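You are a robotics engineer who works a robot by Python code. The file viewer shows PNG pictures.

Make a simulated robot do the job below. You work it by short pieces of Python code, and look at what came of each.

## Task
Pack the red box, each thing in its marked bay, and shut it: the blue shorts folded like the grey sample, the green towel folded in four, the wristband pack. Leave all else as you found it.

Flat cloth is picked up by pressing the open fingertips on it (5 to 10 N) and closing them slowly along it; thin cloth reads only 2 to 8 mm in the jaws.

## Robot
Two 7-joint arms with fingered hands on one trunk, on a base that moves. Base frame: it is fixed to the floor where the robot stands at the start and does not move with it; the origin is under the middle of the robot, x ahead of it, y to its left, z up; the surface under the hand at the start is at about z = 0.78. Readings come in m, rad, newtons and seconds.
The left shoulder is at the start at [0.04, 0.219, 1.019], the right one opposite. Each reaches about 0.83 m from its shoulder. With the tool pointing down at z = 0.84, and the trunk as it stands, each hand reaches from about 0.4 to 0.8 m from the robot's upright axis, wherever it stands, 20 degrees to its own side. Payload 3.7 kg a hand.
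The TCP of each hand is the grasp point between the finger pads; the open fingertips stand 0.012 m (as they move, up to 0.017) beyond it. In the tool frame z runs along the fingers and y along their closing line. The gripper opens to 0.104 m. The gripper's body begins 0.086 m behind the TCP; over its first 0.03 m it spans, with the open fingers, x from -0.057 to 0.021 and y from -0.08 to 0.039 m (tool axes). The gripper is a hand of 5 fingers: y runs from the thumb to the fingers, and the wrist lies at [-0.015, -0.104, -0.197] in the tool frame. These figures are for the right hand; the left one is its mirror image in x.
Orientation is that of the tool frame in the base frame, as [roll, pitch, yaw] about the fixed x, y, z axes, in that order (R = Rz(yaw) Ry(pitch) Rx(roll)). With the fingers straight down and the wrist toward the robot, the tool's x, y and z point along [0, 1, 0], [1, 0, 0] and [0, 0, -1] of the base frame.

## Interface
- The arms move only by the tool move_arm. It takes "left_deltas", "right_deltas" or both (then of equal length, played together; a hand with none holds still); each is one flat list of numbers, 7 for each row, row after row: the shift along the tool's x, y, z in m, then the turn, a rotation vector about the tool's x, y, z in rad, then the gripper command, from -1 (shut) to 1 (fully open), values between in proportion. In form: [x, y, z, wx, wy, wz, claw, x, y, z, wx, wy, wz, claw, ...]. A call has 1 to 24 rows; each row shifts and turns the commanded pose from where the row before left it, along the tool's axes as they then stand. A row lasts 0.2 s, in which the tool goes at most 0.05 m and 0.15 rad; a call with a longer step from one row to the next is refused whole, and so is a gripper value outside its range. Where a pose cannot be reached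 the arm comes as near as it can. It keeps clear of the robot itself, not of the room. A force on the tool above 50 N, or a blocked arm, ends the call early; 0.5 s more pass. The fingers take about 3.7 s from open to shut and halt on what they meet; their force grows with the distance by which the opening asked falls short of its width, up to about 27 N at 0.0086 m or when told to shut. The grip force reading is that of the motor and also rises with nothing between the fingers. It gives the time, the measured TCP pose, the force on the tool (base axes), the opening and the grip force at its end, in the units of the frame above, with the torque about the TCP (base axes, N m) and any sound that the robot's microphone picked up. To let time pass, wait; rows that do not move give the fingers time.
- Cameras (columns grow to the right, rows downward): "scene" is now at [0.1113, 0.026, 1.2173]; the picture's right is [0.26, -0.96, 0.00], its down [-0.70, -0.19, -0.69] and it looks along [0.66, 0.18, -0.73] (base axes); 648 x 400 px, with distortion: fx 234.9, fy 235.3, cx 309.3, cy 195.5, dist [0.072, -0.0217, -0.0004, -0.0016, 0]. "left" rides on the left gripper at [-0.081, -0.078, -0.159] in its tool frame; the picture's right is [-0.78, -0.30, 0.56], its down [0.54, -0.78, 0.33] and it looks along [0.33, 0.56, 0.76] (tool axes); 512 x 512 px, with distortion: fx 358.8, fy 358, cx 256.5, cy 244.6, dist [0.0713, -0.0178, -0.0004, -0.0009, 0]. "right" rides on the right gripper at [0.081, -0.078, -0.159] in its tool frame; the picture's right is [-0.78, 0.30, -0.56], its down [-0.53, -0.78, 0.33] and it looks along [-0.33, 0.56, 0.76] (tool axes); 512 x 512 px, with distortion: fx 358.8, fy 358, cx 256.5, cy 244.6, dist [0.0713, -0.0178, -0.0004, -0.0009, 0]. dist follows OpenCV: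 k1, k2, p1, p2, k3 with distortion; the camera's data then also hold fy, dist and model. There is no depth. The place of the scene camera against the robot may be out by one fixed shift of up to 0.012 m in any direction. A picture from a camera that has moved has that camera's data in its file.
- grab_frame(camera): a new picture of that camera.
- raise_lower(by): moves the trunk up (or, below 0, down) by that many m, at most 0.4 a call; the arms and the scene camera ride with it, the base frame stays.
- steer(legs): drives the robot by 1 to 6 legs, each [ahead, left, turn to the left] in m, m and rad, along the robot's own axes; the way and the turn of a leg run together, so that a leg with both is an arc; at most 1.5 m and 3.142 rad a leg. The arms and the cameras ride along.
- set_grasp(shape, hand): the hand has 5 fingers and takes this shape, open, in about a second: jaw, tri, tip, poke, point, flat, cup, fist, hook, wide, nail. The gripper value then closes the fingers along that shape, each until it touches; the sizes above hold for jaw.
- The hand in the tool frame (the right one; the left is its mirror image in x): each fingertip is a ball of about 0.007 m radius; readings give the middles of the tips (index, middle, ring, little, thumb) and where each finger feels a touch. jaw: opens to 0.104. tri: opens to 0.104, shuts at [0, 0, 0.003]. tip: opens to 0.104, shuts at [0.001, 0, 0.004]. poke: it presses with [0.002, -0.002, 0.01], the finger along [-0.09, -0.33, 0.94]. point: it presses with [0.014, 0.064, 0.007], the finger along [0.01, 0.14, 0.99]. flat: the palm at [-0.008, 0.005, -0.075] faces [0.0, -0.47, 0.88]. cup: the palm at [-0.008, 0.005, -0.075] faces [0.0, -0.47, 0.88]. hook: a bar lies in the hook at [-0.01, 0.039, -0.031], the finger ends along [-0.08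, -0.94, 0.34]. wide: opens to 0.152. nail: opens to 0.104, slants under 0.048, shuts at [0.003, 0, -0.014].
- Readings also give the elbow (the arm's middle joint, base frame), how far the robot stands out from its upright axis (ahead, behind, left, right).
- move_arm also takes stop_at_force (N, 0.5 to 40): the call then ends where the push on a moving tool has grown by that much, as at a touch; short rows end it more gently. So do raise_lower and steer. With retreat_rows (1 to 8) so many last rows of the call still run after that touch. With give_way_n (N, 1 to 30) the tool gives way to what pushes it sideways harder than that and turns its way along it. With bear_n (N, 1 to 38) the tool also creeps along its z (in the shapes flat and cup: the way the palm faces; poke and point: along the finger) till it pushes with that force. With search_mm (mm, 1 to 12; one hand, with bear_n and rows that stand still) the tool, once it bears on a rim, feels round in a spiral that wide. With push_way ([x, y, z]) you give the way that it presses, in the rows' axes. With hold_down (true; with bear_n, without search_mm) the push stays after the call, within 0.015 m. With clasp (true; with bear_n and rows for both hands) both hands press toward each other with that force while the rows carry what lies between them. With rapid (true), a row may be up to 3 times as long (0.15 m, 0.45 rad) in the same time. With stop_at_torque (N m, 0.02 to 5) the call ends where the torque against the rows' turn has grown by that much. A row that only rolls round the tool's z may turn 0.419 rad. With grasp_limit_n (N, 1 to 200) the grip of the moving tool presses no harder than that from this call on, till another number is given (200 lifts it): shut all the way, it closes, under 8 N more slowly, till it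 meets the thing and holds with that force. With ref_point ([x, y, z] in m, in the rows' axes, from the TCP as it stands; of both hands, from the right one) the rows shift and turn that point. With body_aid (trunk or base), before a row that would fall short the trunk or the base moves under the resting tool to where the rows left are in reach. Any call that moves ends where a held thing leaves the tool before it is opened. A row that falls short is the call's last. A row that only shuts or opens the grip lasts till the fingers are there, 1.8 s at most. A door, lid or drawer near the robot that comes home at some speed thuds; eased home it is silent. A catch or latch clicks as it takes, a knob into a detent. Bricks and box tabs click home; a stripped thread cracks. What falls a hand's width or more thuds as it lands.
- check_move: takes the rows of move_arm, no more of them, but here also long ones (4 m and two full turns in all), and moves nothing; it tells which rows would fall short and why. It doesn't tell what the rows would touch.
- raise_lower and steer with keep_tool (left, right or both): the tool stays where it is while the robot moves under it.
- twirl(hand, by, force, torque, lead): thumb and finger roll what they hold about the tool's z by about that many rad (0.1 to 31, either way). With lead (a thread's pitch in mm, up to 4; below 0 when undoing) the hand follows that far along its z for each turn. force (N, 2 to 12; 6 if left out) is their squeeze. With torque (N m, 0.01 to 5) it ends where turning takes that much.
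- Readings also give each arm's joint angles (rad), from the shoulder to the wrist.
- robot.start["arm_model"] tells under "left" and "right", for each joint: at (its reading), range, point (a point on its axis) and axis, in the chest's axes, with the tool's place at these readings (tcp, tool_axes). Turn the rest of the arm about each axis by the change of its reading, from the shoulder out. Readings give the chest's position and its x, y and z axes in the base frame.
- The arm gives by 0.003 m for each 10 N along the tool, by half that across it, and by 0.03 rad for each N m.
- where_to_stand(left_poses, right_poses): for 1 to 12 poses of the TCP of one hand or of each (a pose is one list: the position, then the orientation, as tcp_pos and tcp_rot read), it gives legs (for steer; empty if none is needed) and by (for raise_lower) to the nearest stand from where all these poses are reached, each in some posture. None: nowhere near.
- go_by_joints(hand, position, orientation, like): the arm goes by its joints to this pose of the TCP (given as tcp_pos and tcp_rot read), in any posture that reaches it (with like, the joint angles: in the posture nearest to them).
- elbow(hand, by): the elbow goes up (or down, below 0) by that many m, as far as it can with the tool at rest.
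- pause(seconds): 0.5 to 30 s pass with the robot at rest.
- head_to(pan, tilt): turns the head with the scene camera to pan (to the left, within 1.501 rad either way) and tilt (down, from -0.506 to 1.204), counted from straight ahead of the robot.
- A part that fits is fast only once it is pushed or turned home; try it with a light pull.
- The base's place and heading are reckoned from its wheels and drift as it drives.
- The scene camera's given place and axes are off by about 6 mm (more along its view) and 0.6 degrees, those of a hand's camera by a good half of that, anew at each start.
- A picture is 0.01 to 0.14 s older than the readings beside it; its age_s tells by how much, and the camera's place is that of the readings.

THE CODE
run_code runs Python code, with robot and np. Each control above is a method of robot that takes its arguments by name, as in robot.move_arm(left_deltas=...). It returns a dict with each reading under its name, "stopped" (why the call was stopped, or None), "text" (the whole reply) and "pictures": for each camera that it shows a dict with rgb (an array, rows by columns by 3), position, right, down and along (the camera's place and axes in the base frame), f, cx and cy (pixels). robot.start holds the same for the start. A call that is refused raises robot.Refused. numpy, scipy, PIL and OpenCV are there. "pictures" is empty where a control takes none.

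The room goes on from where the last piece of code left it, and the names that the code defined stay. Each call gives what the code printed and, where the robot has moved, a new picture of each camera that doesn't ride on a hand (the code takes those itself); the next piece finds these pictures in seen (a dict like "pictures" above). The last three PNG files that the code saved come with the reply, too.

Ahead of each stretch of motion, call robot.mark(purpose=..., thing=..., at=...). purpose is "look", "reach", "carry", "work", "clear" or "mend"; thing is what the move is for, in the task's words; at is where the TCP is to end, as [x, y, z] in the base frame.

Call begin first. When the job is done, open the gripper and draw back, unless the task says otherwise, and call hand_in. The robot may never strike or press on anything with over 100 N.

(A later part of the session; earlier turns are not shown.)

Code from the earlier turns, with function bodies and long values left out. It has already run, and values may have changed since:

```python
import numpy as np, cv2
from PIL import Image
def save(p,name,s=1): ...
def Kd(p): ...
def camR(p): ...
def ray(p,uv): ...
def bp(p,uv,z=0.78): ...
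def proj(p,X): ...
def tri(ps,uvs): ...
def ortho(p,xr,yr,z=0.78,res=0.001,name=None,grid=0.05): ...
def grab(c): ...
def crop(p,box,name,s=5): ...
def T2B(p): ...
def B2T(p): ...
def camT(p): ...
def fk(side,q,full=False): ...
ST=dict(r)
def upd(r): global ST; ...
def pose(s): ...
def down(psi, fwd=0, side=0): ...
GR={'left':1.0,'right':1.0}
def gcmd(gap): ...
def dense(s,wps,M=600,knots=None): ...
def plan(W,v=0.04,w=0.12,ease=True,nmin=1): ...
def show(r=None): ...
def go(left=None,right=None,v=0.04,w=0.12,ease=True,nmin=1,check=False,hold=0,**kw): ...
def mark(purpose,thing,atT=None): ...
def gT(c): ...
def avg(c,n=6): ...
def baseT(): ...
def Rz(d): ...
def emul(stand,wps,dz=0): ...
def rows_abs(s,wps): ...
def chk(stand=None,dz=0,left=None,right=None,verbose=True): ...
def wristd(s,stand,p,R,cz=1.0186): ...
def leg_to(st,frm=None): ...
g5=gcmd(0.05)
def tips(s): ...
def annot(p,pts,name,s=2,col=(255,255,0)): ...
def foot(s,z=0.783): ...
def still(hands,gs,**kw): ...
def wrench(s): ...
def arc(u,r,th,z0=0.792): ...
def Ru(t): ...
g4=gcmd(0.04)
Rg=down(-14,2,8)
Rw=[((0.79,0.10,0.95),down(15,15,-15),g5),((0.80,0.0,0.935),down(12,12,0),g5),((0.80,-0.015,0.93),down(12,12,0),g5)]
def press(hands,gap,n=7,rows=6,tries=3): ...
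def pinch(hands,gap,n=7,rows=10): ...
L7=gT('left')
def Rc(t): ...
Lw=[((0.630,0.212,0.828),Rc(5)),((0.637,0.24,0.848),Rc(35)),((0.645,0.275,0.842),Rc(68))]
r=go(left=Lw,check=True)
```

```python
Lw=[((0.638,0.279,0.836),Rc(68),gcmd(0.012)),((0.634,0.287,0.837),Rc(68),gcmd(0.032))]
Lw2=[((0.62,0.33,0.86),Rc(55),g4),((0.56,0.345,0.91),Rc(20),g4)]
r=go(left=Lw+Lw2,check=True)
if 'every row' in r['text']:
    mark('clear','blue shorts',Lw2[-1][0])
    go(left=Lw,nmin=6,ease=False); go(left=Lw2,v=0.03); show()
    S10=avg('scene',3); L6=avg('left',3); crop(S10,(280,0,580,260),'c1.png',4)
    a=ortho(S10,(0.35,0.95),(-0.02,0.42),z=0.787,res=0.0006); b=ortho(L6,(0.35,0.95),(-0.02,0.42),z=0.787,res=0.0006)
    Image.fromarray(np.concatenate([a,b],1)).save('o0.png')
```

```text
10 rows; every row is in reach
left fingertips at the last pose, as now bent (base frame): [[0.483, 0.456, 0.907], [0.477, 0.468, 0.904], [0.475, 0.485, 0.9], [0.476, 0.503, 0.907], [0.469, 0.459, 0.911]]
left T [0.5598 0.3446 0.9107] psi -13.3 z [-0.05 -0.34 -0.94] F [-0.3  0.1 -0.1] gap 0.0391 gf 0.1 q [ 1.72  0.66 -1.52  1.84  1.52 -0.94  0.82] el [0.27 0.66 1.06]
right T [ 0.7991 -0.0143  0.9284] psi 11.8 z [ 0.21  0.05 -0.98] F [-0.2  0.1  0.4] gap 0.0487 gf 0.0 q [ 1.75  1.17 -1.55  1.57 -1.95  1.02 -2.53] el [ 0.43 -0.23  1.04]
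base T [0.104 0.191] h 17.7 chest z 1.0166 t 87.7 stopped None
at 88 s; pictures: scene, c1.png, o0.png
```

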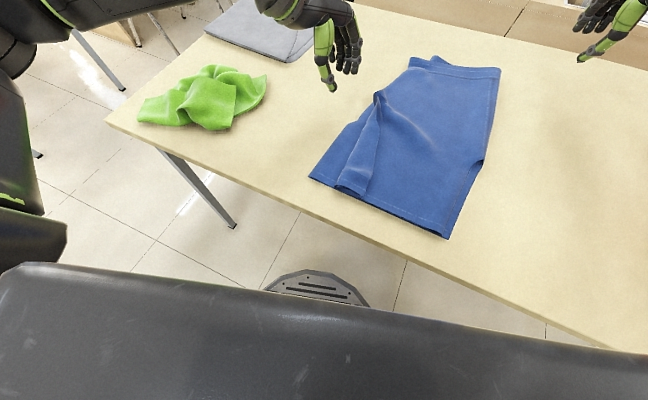

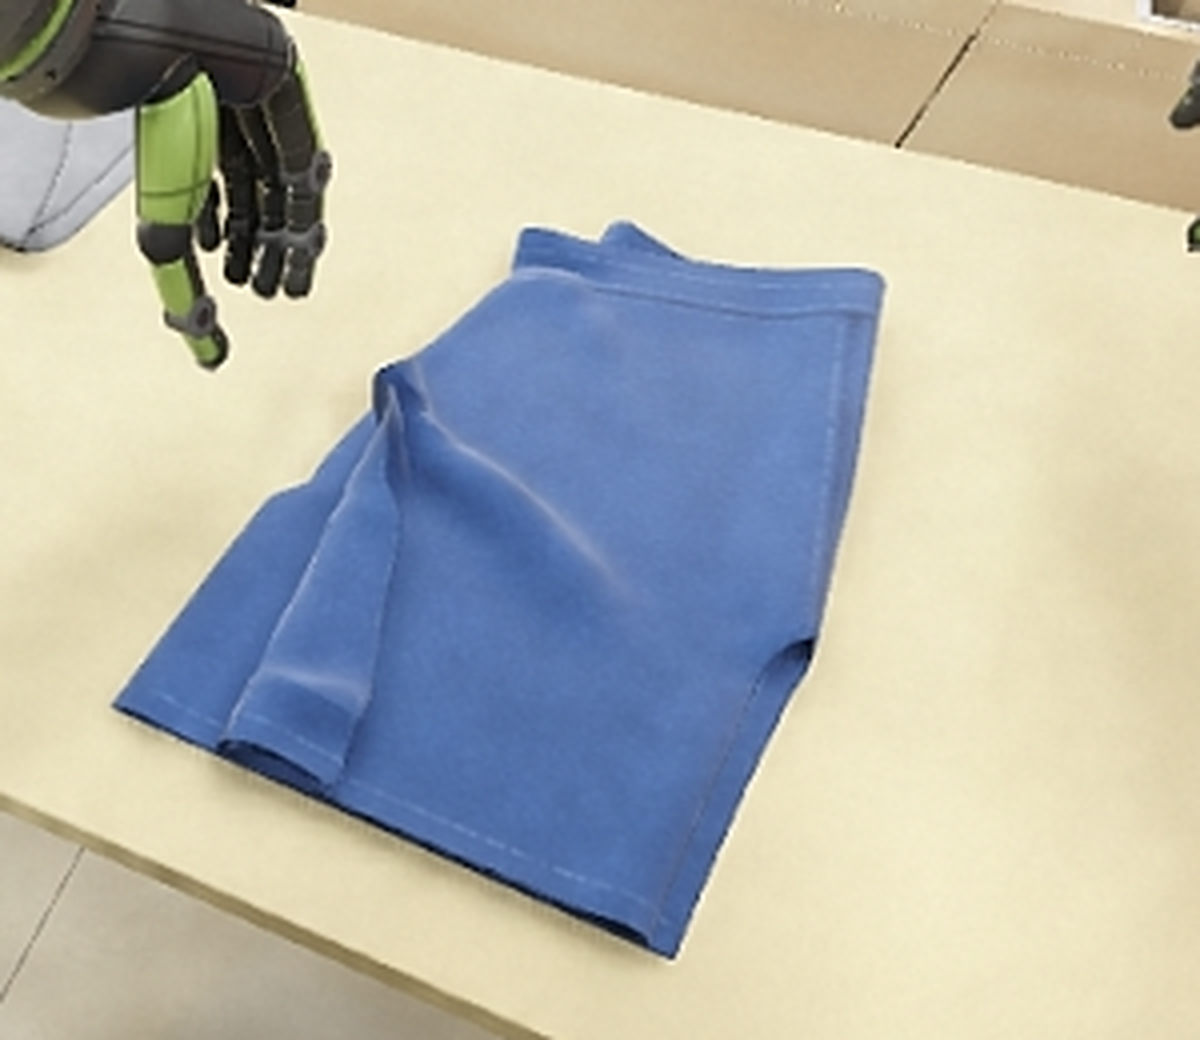

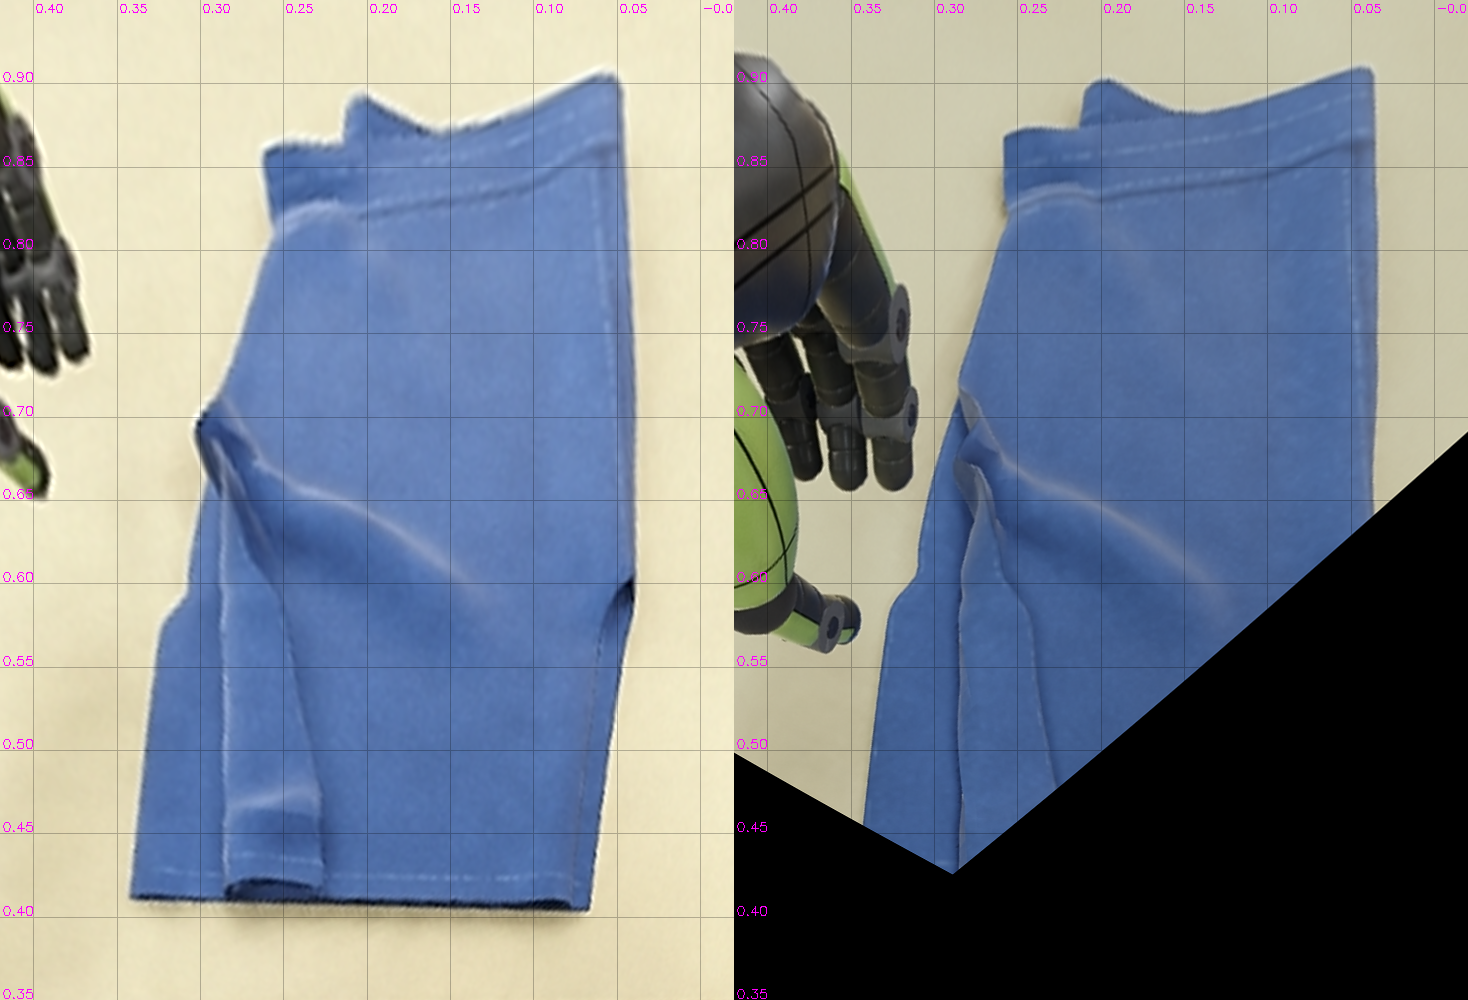

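```python
def tcp_for(pt,R,off): return np.array(pt,float)-R@np.array(off,float)
Rd=down(-72,-15,0); offL=(-0.0051,0.0586,0.0035)
p1=tcp_for((0.437,0.241,0.806),Rd,offL)
Lw=[(p1+[0.03,0.0,0.06],down(-55,-10),0.7),(p1,Rd,1.0)]
Le=[(p1+[-0.008,0.11,-0.008],Rd,1.0)]
r=go(left=Lw+Le,check=True); print(p1)
if 'every row' in r['text']:
    mark('mend','blue shorts',p1)
    go(left=Lw,v=0.03,w=0.13,hold=1); show(); print(tips('left').round(4))
    L7=gT('left'); annot(L7,foot('left',0.79),'l.png',1.7)
```

```text
17 rows; every row is in reach
left fingertips at the last pose, as now bent (base frame): [[0.324, 0.463, 0.806], [0.339, 0.472, 0.806], [0.354, 0.48, 0.809], [0.37, 0.482, 0.82], [0.304, 0.511, 0.821]]
[0.42463895 0.29554735 0.82454754]
left T [0.4236 0.2962 0.8243] psi -72.2 z [-0.08  0.25 -0.96] F [ 0.3  0.1 -0.1] gap 0.0981 gf 0.0 q [ 1.69  0.47 -1.61  2.05  1.67 -1.16  0.  ] el [0.31 0.62 1.05]
right T [ 0.7991 -0.0144  0.9285] psi 11.8 z [ 0.21  0.05 -0.98] F [-0.1  0.1  0.3] gap 0.0487 gf 0.1 q [ 1.75  1.17 -1.55  1.57 -1.95  1.02 -2.53] el [ 0.43 -0.23  1.04]
base T [0.104 0.191] h 17.7 chest z 1.0165 t 90.3 stopped None
[[0.4345 0.2433 0.8071]
 [0.4529 0.2467 0.8047]
 [0.4674 0.2501 0.8083]
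 [0.4842 0.2517 0.8265]
 [0.4054 0.3522 0.8391]]
at 90 s; pictures: scene, l.png
```

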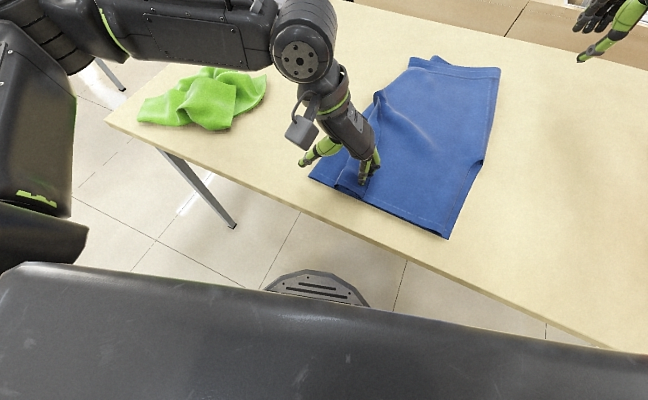

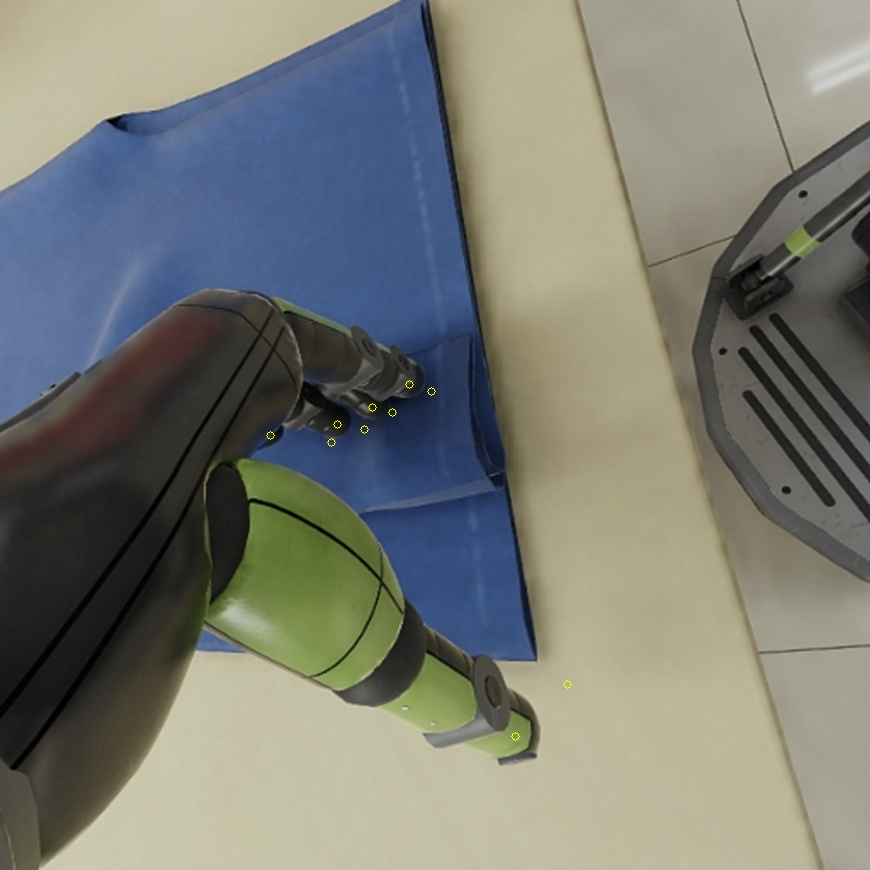

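```python
p,R=pose('left')
mark('mend','blue shorts',p+[-0.004,0.045,-0.008])
go(left=[(p+[0.0,-0.008,-0.007],Rd)],v=0.01)
pw=(Rd.T@np.array([0,0,-1.0])).tolist()
r=still(['left'],[1.0]*4,bear_n=2,push_way=pw); show(); print(tips('left').round(4))
p,R=pose('left')
go(left=[(p+[-0.004,0.055,0],Rd)],v=0.012,bear_n=2,push_way=pw); show(); print(tips('left').round(4))
L7=gT('left'); save(L7,'l.png',1.7); S9=gT('scene'); crop(S9,(280,0,580,260),'c1.png',4)
```

```text
left T [0.4232 0.2877 0.8145] psi -72.0 z [-0.07  0.24 -0.97] F [0.3 0.3 0. ] gap 0.0983 gf 0.1 q [ 1.67  0.45 -1.62  2.05  1.63 -1.13  0.03] el [0.32 0.62 1.05]
right T [ 0.7992 -0.0143  0.9282] psi 11.8 z [ 0.21  0.05 -0.98] F [0.  0.1 0.2] gap 0.0487 gf 0.1 q [ 1.75  1.17 -1.55  1.57 -1.95  1.02 -2.53] el [ 0.43 -0.23  1.04]
base T [0.104 0.191] h 17.7 chest z 1.0165 t 92.3 stopped None
[[0.4343 0.2347 0.7977]
 [0.4513 0.2381 0.7958]
 [0.4672 0.2415 0.7991]
 [0.4839 0.2433 0.8176]
 [0.4048 0.3437 0.8289]]
left T [0.42   0.3427 0.8122] psi -71.6 z [-0.08  0.24 -0.97] F [ 0.7 -1.1  2.1] gap 0.0983 gf 0.0 q [ 1.65  0.63 -1.61  2.09  1.66 -1.16 -0.11] el [0.28 0.66 1.04]
right T [ 0.7992 -0.0145  0.9281] psi 11.7 z [ 0.21  0.05 -0.98] F [-0.2  0.2  0.3] gap 0.0487 gf 0.1 q [ 1.75  1.17 -1.55  1.57 -1.95  1.02 -2.53] el [ 0.43 -0.23  1.04]
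base T [0.104 0.191] h 17.7 chest z 1.0166 t 94.1 stopped None
[[0.4318 0.2884 0.7945]
 [0.4488 0.2918 0.7938]
 [0.4645 0.2964 0.797 ]
 [0.481  0.2989 0.8152]
 [0.4011 0.3986 0.8266]]
at 94 s; pictures: scene, l.png, c1.png
```

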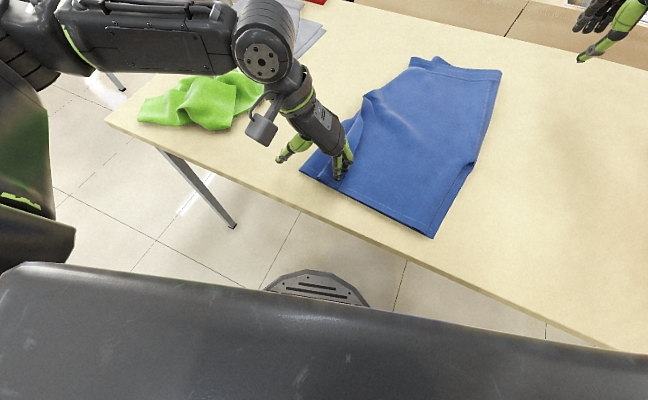

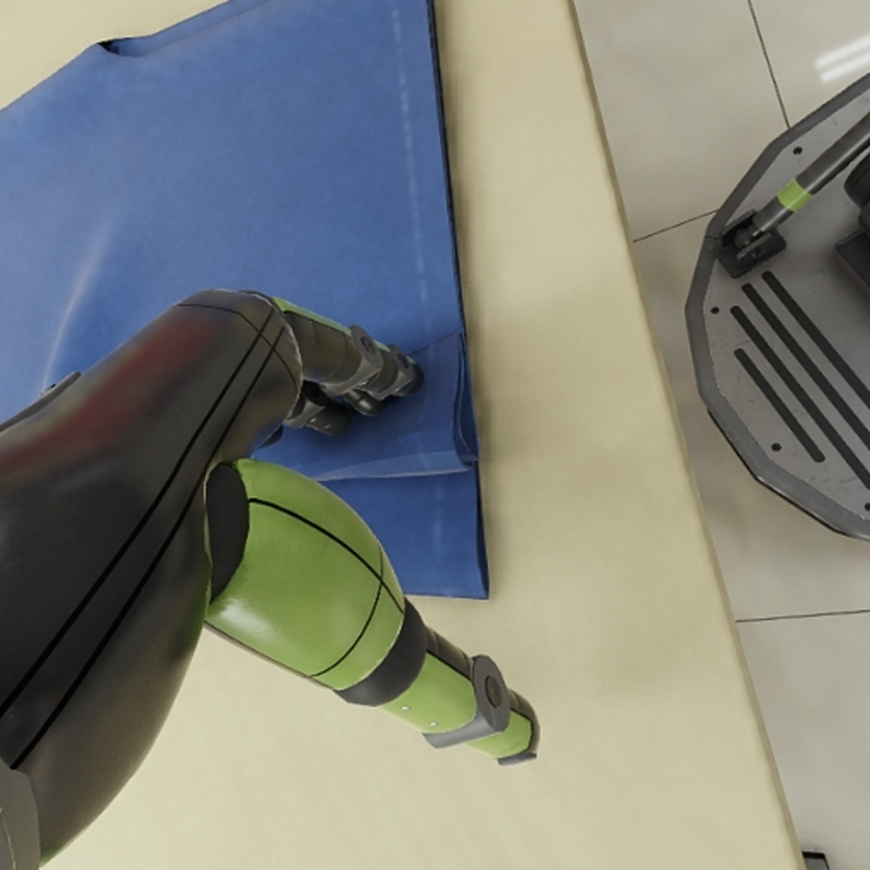

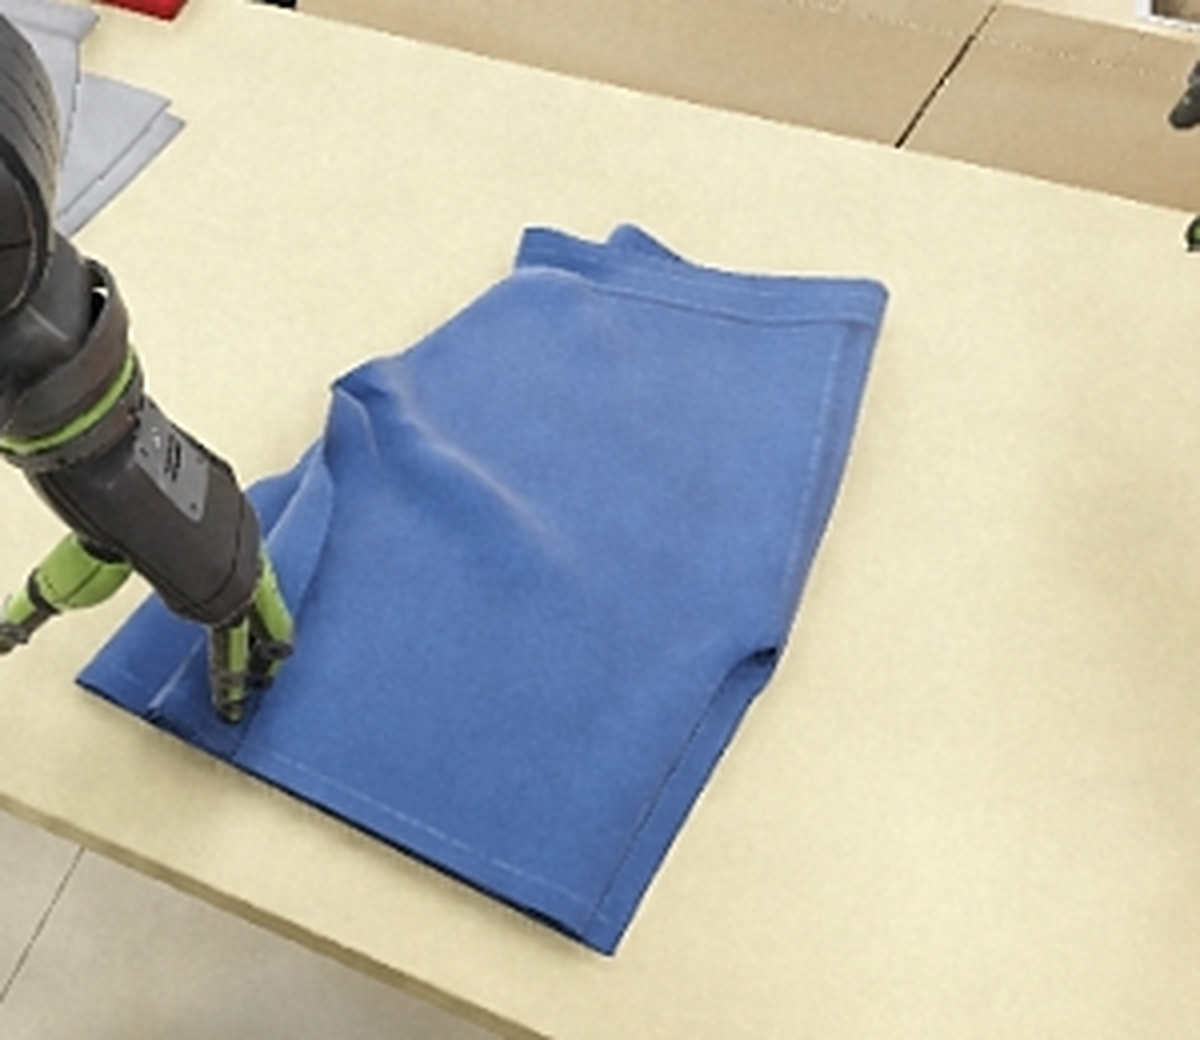

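```python
Rh=down(65,0)
Rw=[((0.62,0.08,0.90),down(40,5),g5),((0.50,0.155,0.83),Rh,g5),((0.495,0.158,0.802),Rh,g5)]
r=go(right=Rw,check=True)
if 'every row' in r['text']:
    mark('mend','blue shorts',Rw[-1][0])
    go(right=Rw,v=0.035)
    r=still(['right'],[g5]*7,bear_n=10,hold_down=True); show()
    if ST['right_ft_force'][2]>6:
        p,R=pose('left'); mark('mend','blue shorts',p+[-0.003,0.06,0])
        go(left=[(p+[-0.003,0.06,0],Rd)],v=0.012,bear_n=2,push_way=pw); show(); print(tips('left').round(4))
    L7=gT('left'); save(L7,'l.png',1.7); S9=gT('scene'); crop(S9,(260,0,560,260),'c1.png',4)
```

```text
14 rows; every row is in reach
right fingertips at the last pose, as now bent (base frame): [[0.448, 0.294, 0.798], [0.466, 0.29, 0.798], [0.482, 0.287, 0.802], [0.497, 0.286, 0.814], [0.441, 0.229, 0.799]]
left T [0.4192 0.3428 0.8123] psi -71.6 z [-0.08  0.24 -0.97] F [1.  0.4 2.3] gap 0.0983 gf 0.1 q [ 1.65  0.62 -1.61  2.09  1.66 -1.16 -0.1 ] el [0.28 0.66 1.04]
right T [0.4947 0.1571 0.794 ] psi 65.1 z [ 0.  0. -1.] F [-0.3 -2.  10.2] gap 0.05 gf 0.1 q [ 1.54  1.18 -1.65  2.4  -1.95  0.92 -2.64] el [ 0.43 -0.23  1.01]
base T [0.104 0.191] h 17.7 chest z 1.0165 t 100.0 stopped None
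left T [0.4164 0.4029 0.8117] psi -72.5 z [-0.09  0.24 -0.97] F [ 0.1  0.2 -0.1] gap 0.0979 gf 0.1 q [ 1.62  0.8  -1.59  2.08  1.74 -1.2  -0.31] el [0.24 0.69 1.03]
right T [0.4946 0.1573 0.794 ] psi 65.1 z [ 0.01  0.   -1.  ] F [-0.5 -2.1 10.2] gap 0.0506 gf 0.0 q [ 1.54  1.18 -1.65  2.4  -1.96  0.92 -2.64] el [ 0.43 -0.23  1.01]
base T [0.104 0.191] h 17.7 chest z 1.0164 t 101.8 stopped None
[[0.4272 0.3509 0.7932]
 [0.4433 0.3531 0.7924]
 [0.4599 0.3566 0.7959]
 [0.4769 0.3582 0.814 ]
 [0.3984 0.459  0.8262]]
at 102 s; pictures: scene, l.png, c1.png
```

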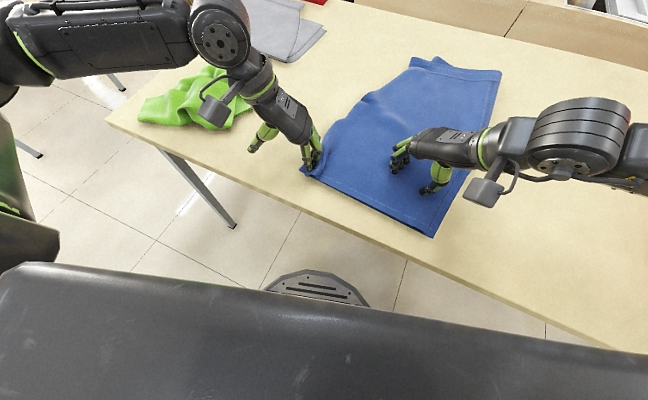

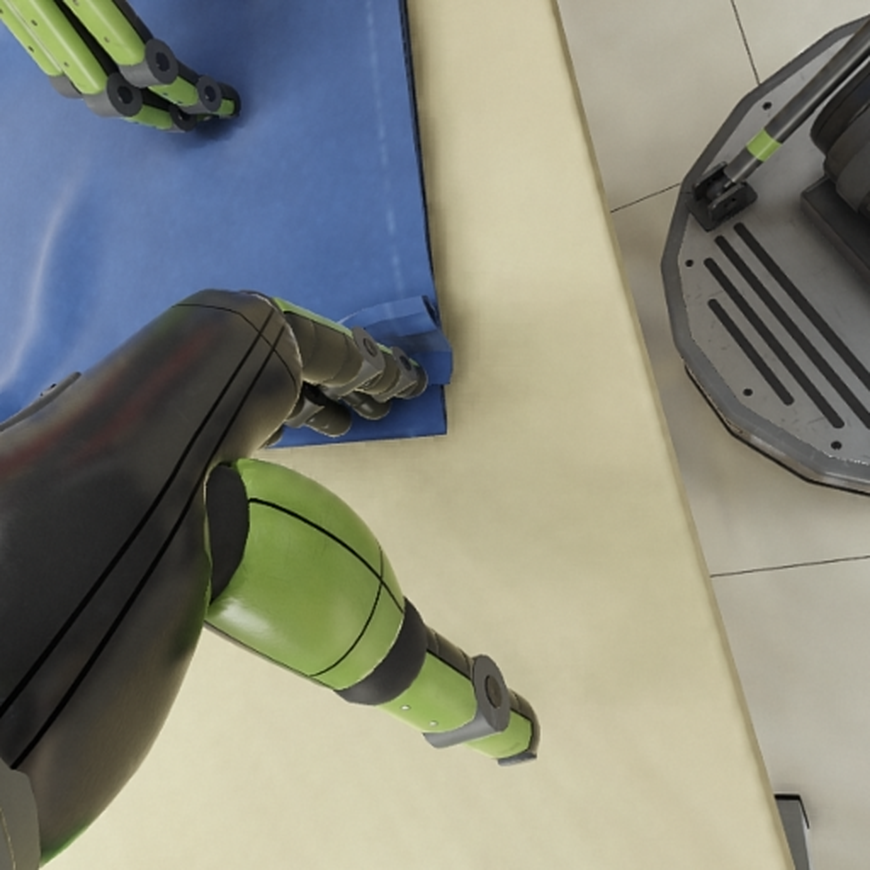

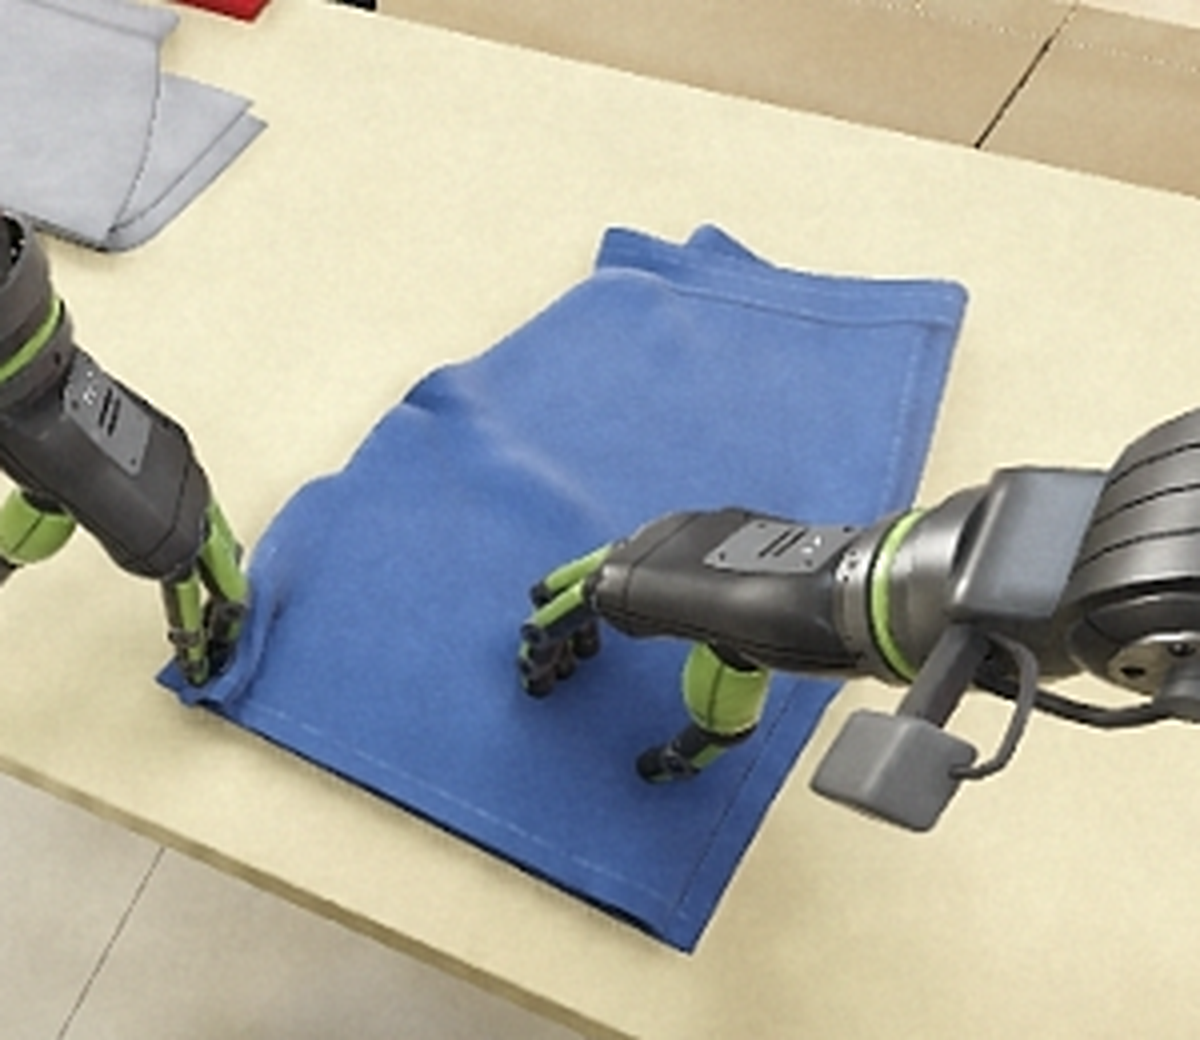

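```python
p,R=pose('left'); mark('mend','blue shorts',p+[0.0,0.055,0.045])
go(left=[(p+[0,0.022,0.002],Rd),(p+[0.0,0.055,0.045],Rd)],v=0.015); show()
L7=gT('left'); save(L7,'l.png',1.7); S9=gT('scene'); crop(S9,(260,0,560,260),'c1.png',4); save(gT('right'),'r.png',1.7)
```

```text
left T [0.4171 0.4584 0.856 ] psi -71.7 z [-0.08  0.25 -0.97] F [ 0.1  0.2 -0.2] gap 0.0983 gf 0.1 q [ 1.68  0.92 -1.51  2.02  1.87 -1.33 -0.47] el [0.2  0.7  1.04]
right T [0.4946 0.1574 0.7941] psi 65.3 z [ 0.01  0.   -1.  ] F [-0.1 -1.4  9.4] gap 0.0504 gf 0.0 q [ 1.54  1.18 -1.65  2.4  -1.96  0.92 -2.64] el [ 0.43 -0.24  1.01]
base T [0.104 0.191] h 17.7 chest z 1.0166 t 104.8 stopped None
at 105 s; pictures: scene, l.png, c1.png, r.png
```

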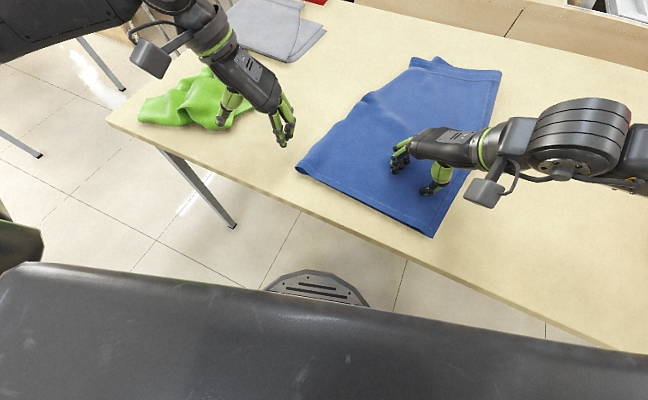

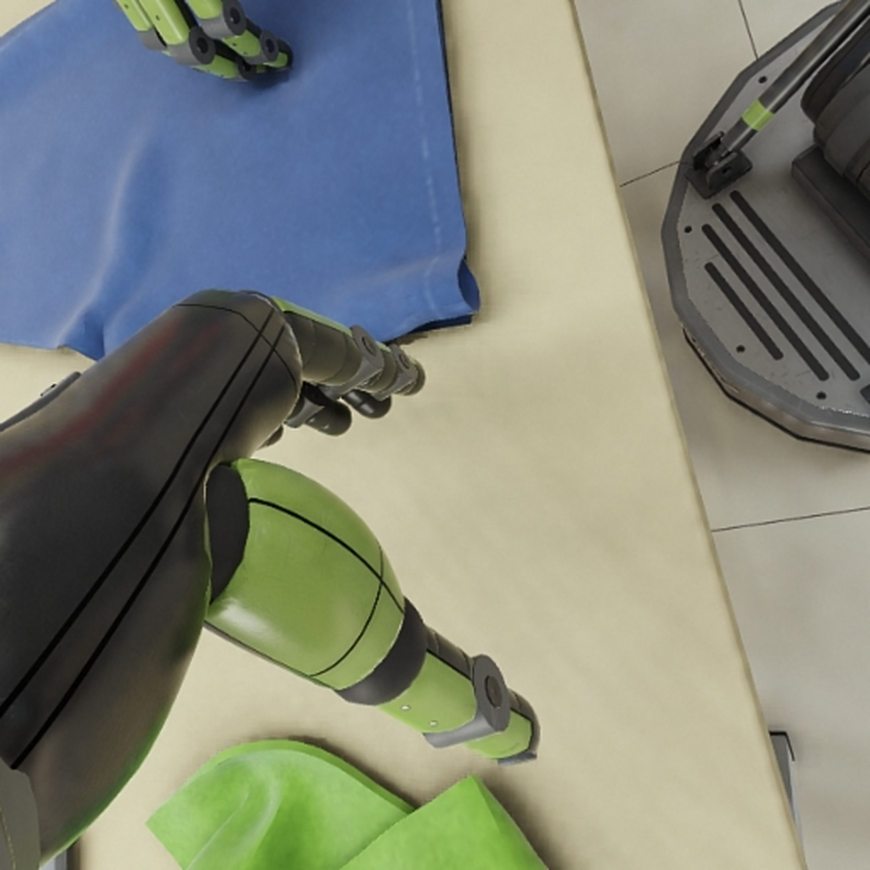

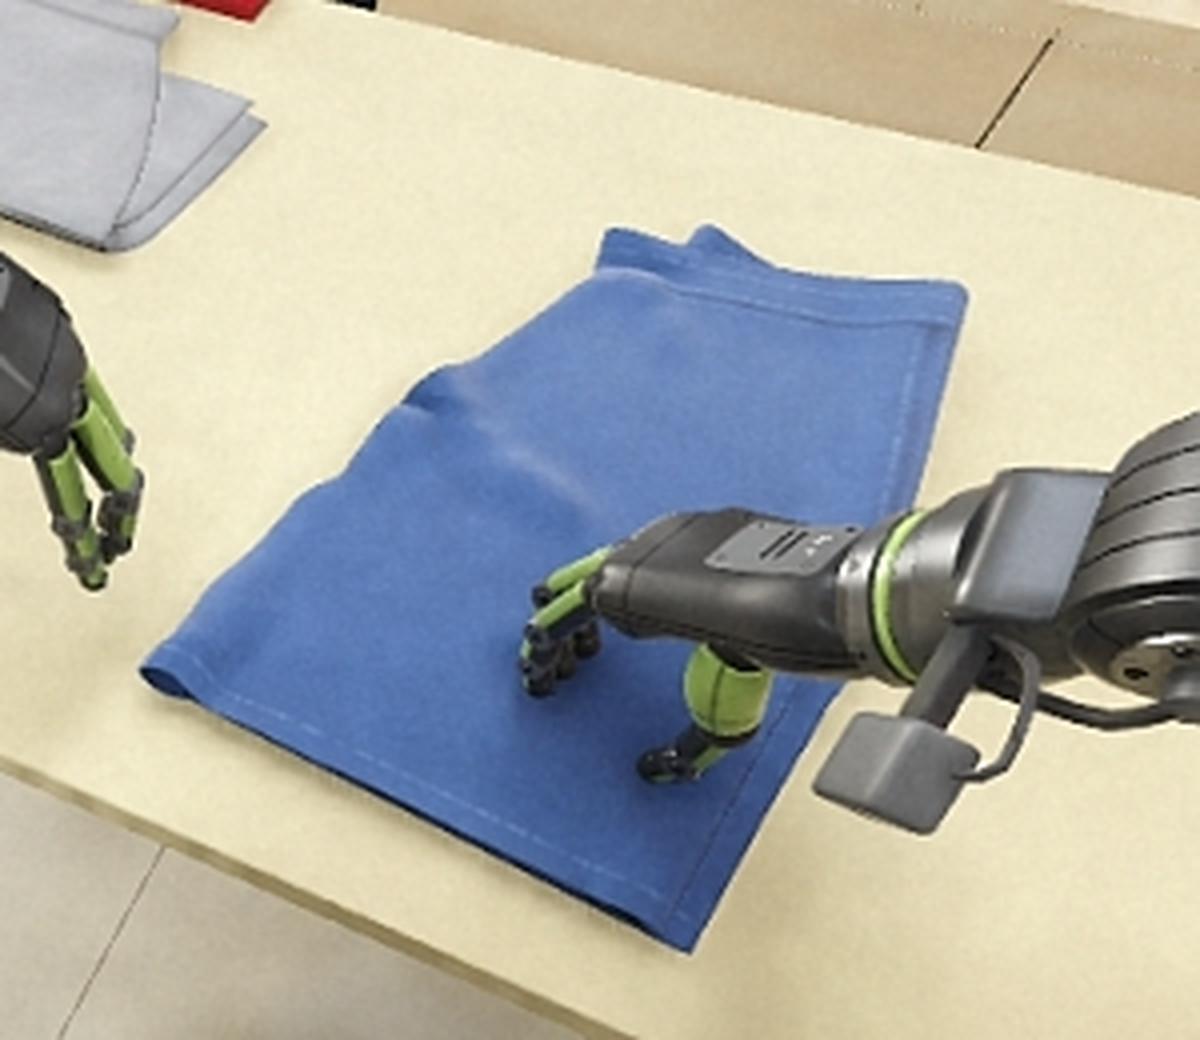

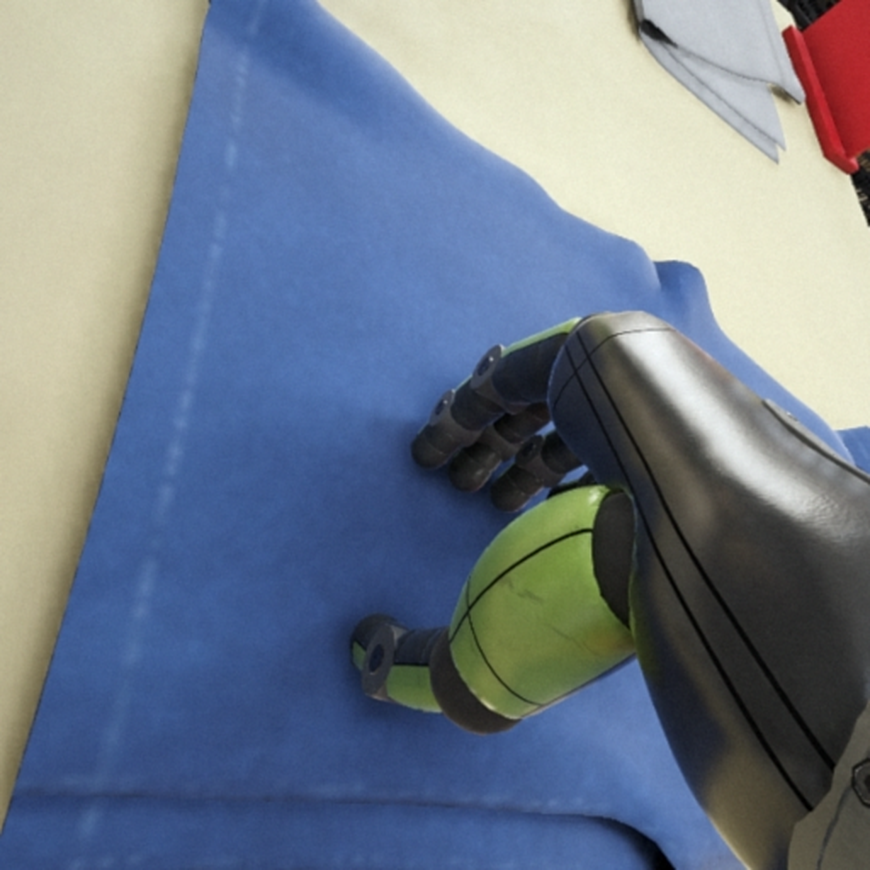

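```python
st2=(0.18,0.14,0.0)
def unemul(stand,p,R):  # pose now, such that after driving to stand it is (p,R)
    return emul(stand,[(p,R)])[0]
pl,Rl=unemul(st2,(0.77,0.30,0.89),down(-22,5)); pr,Rr=unemul(st2,(0.76,-0.07,0.90),down(32,5))
p,R=pose('right')
Rw=[(p+[0,0,0.035],R,g5),(pr,Rr,g5)]
p,R=pose('left')
Lw=[(p+[0.03,0.0,0.025],down(-62,-10),0.8),(pl,Rl,g5)]
print(pl,pr)
r=go(left=Lw,right=Rw,check=True)
if 'every row' in r['text']:
    mark('reach','blue shorts',pl)
    go(left=Lw,right=Rw,v=0.04)
    mark('reach','blue shorts',(0.77,0.30,0.89))
    t0=ST['t']; upd(robot.steer(legs=[leg_to(st2)])); show(); print(ST['t']-t0)
    S10=avg('scene',3); L6=avg('left',3); R6=avg('right',3)
    ims=[ortho(q,(0.33,0.95),(-0.02,0.42),z=0.787,res=0.0008) for q in (S10,L6,R6)]
    Image.fromarray(np.concatenate(ims,1)).save('o0.png'); save(L6,'l.png',1.7)
```

```text
[0.61781586 0.52284149 0.89      ] [0.72080875 0.16732431 0.9       ]
13 rows; every row is in reach
left fingertips at the last pose, as now bent (base frame): [[0.545, 0.648, 0.893], [0.544, 0.665, 0.892], [0.542, 0.681, 0.896], [0.537, 0.697, 0.915], [0.429, 0.637, 0.885]]
right fingertips at the last pose, as now bent (base frame): [[0.677, 0.353, 0.892], [0.692, 0.345, 0.892], [0.706, 0.337, 0.896], [0.72, 0.331, 0.908], [0.652, 0.293, 0.888]]
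left T [0.7714 0.2977 0.8902] psi -22.4 z [ 0.08 -0.03 -1.  ] F [ 0.3  0.1 -0.6] gap 0.0498 gf 0.1 q [ 1.72  0.78 -1.58  1.64  1.31 -1.02  0.57] el [0.46 0.57 1.05]
right T [ 0.7606 -0.0719  0.8928] psi 31.5 z [ 0.06  0.04 -1.  ] F [-0.3 -0.   0.3] gap 0.0498 gf 0.1 q [ 1.67  0.91 -1.5   1.6  -1.61  1.01 -2.97] el [ 0.43 -0.32  1.04]
base T [0.183 0.142] h 0.1 chest z 1.0167 t 110.7 stopped None
2.0
at 111 s; pictures: scene, o0.png, l.png
```

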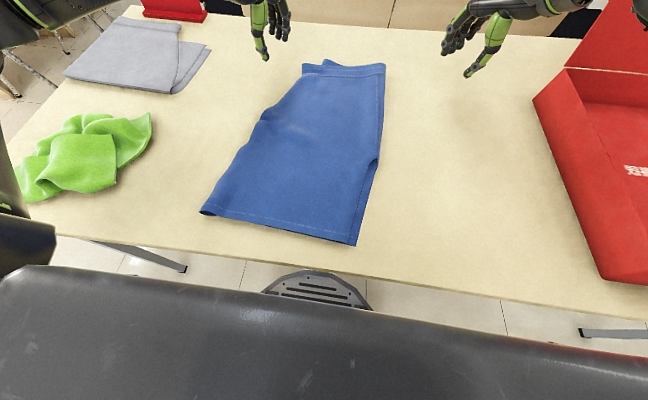

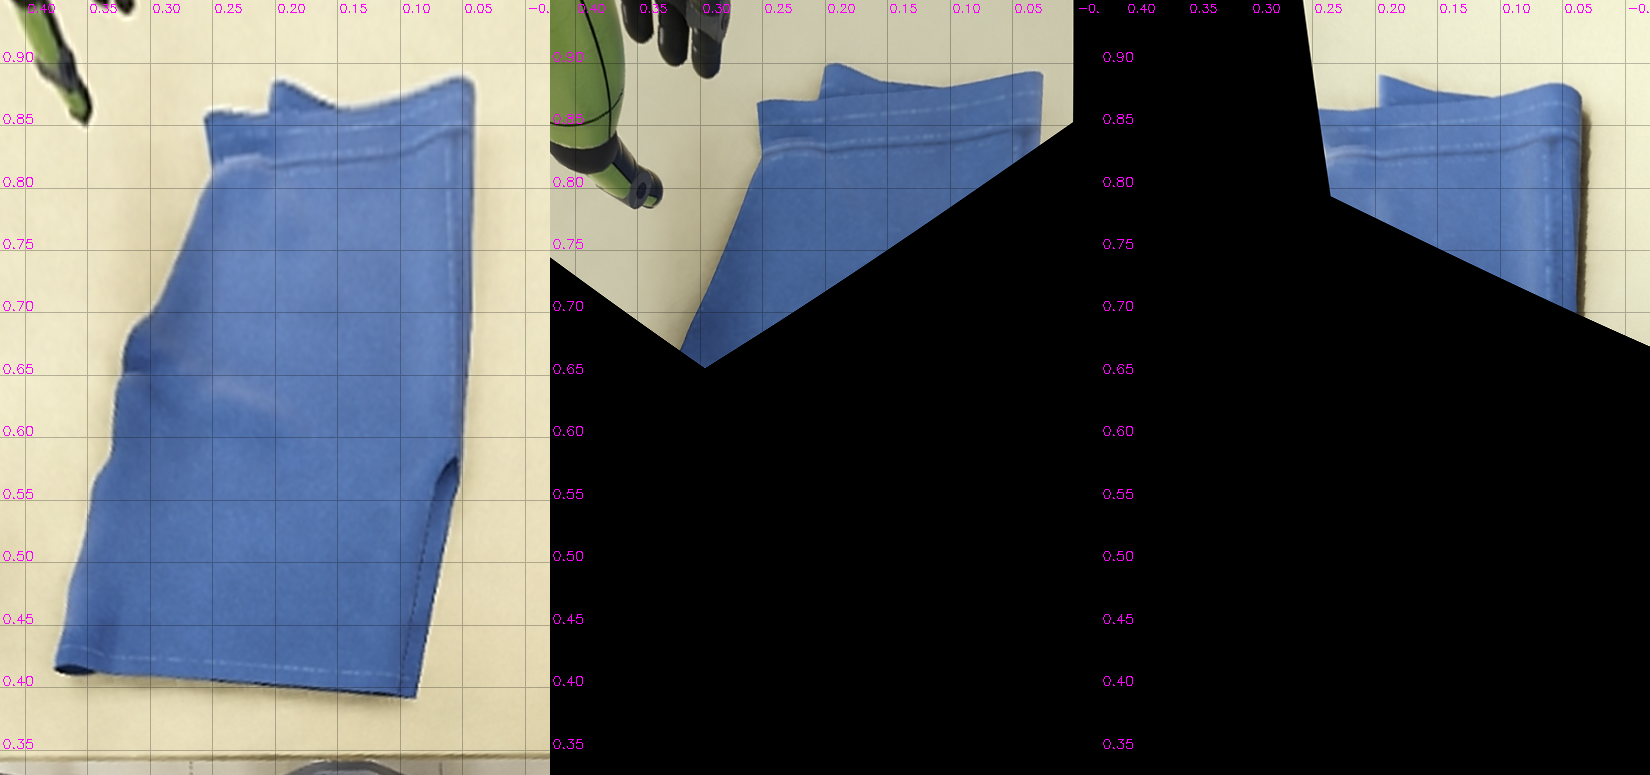

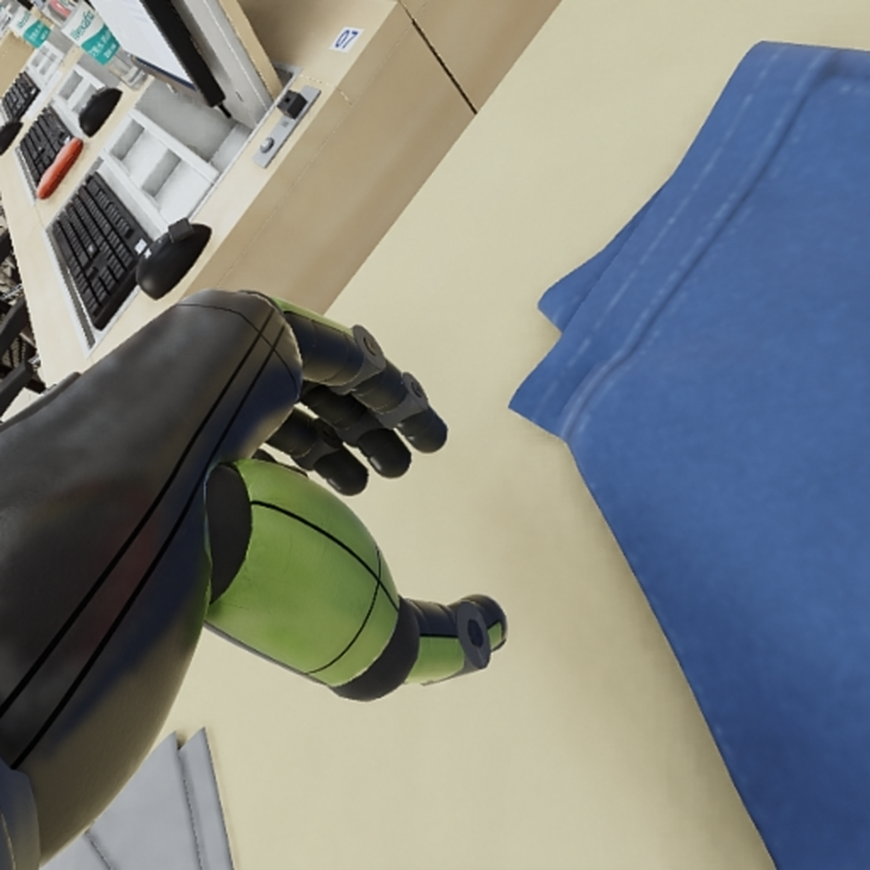

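```python
Rg=down(-14,0)
Lw=[((0.835,0.25,0.84),Rg,g5),((0.848,0.236,0.80),Rg,g5)]
r=go(left=Lw,check=True)
if 'every row' in r['text']:
    mark('mend','blue shorts',(0.848,0.236,0.792))
    go(left=Lw,v=0.03)
    r=press(['left'],0.05,7,rows=7); show(); print(wrench('left'))
    L7=gT('left'); annot(L7,tips('left'),'l0.png',1.5)
    if ST['left_ft_force'][2]>4:
        r=pinch(['left'],0.05,7,10); show(); print(wrench('left'),ST['left_fingertips'])
    L7=gT('left'); annot(L7,tips('left'),'l.png',1.5); save(gT('right'),'r.png',1.5)
```

```text
5 rows; every row is in reach
left fingertips at the last pose, as now bent (base frame): [[0.807, 0.41, 0.797], [0.808, 0.427, 0.797], [0.809, 0.443, 0.801], [0.811, 0.459, 0.813], [0.743, 0.418, 0.798]]
left T [0.8481 0.2347 0.7985] psi -14.1 z [-0.01 -0.   -1.  ] F [ 0.1 -0.5  7.6] gap 0.05 gf 0.2 q [ 1.58  0.39 -1.66  1.15  1.25 -0.95  0.64] el [0.52 0.46 1.02]
right T [ 0.7607 -0.0728  0.8929] psi 31.5 z [ 0.06  0.04 -1.  ] F [-0.2 -0.1  0.1] gap 0.0498 gf 0.0 q [ 1.67  0.91 -1.5   1.6  -1.61  1.01 -2.97] el [ 0.43 -0.32  1.04]
base T [0.183 0.142] h 0.1 chest z 1.0161 t 114.2 stopped None
(array([-0.52,  0.17, -7.6 ]), array([ 0.27 , -0.007, -0.031]))
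left T [0.8492 0.236  0.7965] psi -14.0 z [ 0.   -0.01 -1.  ] F [0.6 1.4 5.9] gap 0.0088 gf 26.7 q [ 1.57  0.4  -1.66  1.16  1.23 -0.94  0.65] el [0.52 0.46 1.02]
right T [ 0.7609 -0.0723  0.893 ] psi 31.6 z [ 0.06  0.04 -1.  ] F [0.2 0.2 0. ] gap 0.0498 gf 0.0 q [ 1.67  0.91 -1.5   1.6  -1.61  1.01 -2.97] el [ 0.43 -0.32  1.04]
base T [0.183 0.142] h 0.1 chest z 1.016 t 117.9 stopped None
(array([ 1.48,  0.3 , -5.9 ]), array([-0.141, -0.037, -0.04 ])) [[-0.011, 0.0095, 0.0032], [0.0114, 0.0107, 0.003], [0.0268, 0.0072, 0.0003], [0.0421, 0.0086, -0.0109], [-0.0012, -0.0014, -0.001]]
at 118 s; pictures: scene, l0.png, l.png, r.png
```

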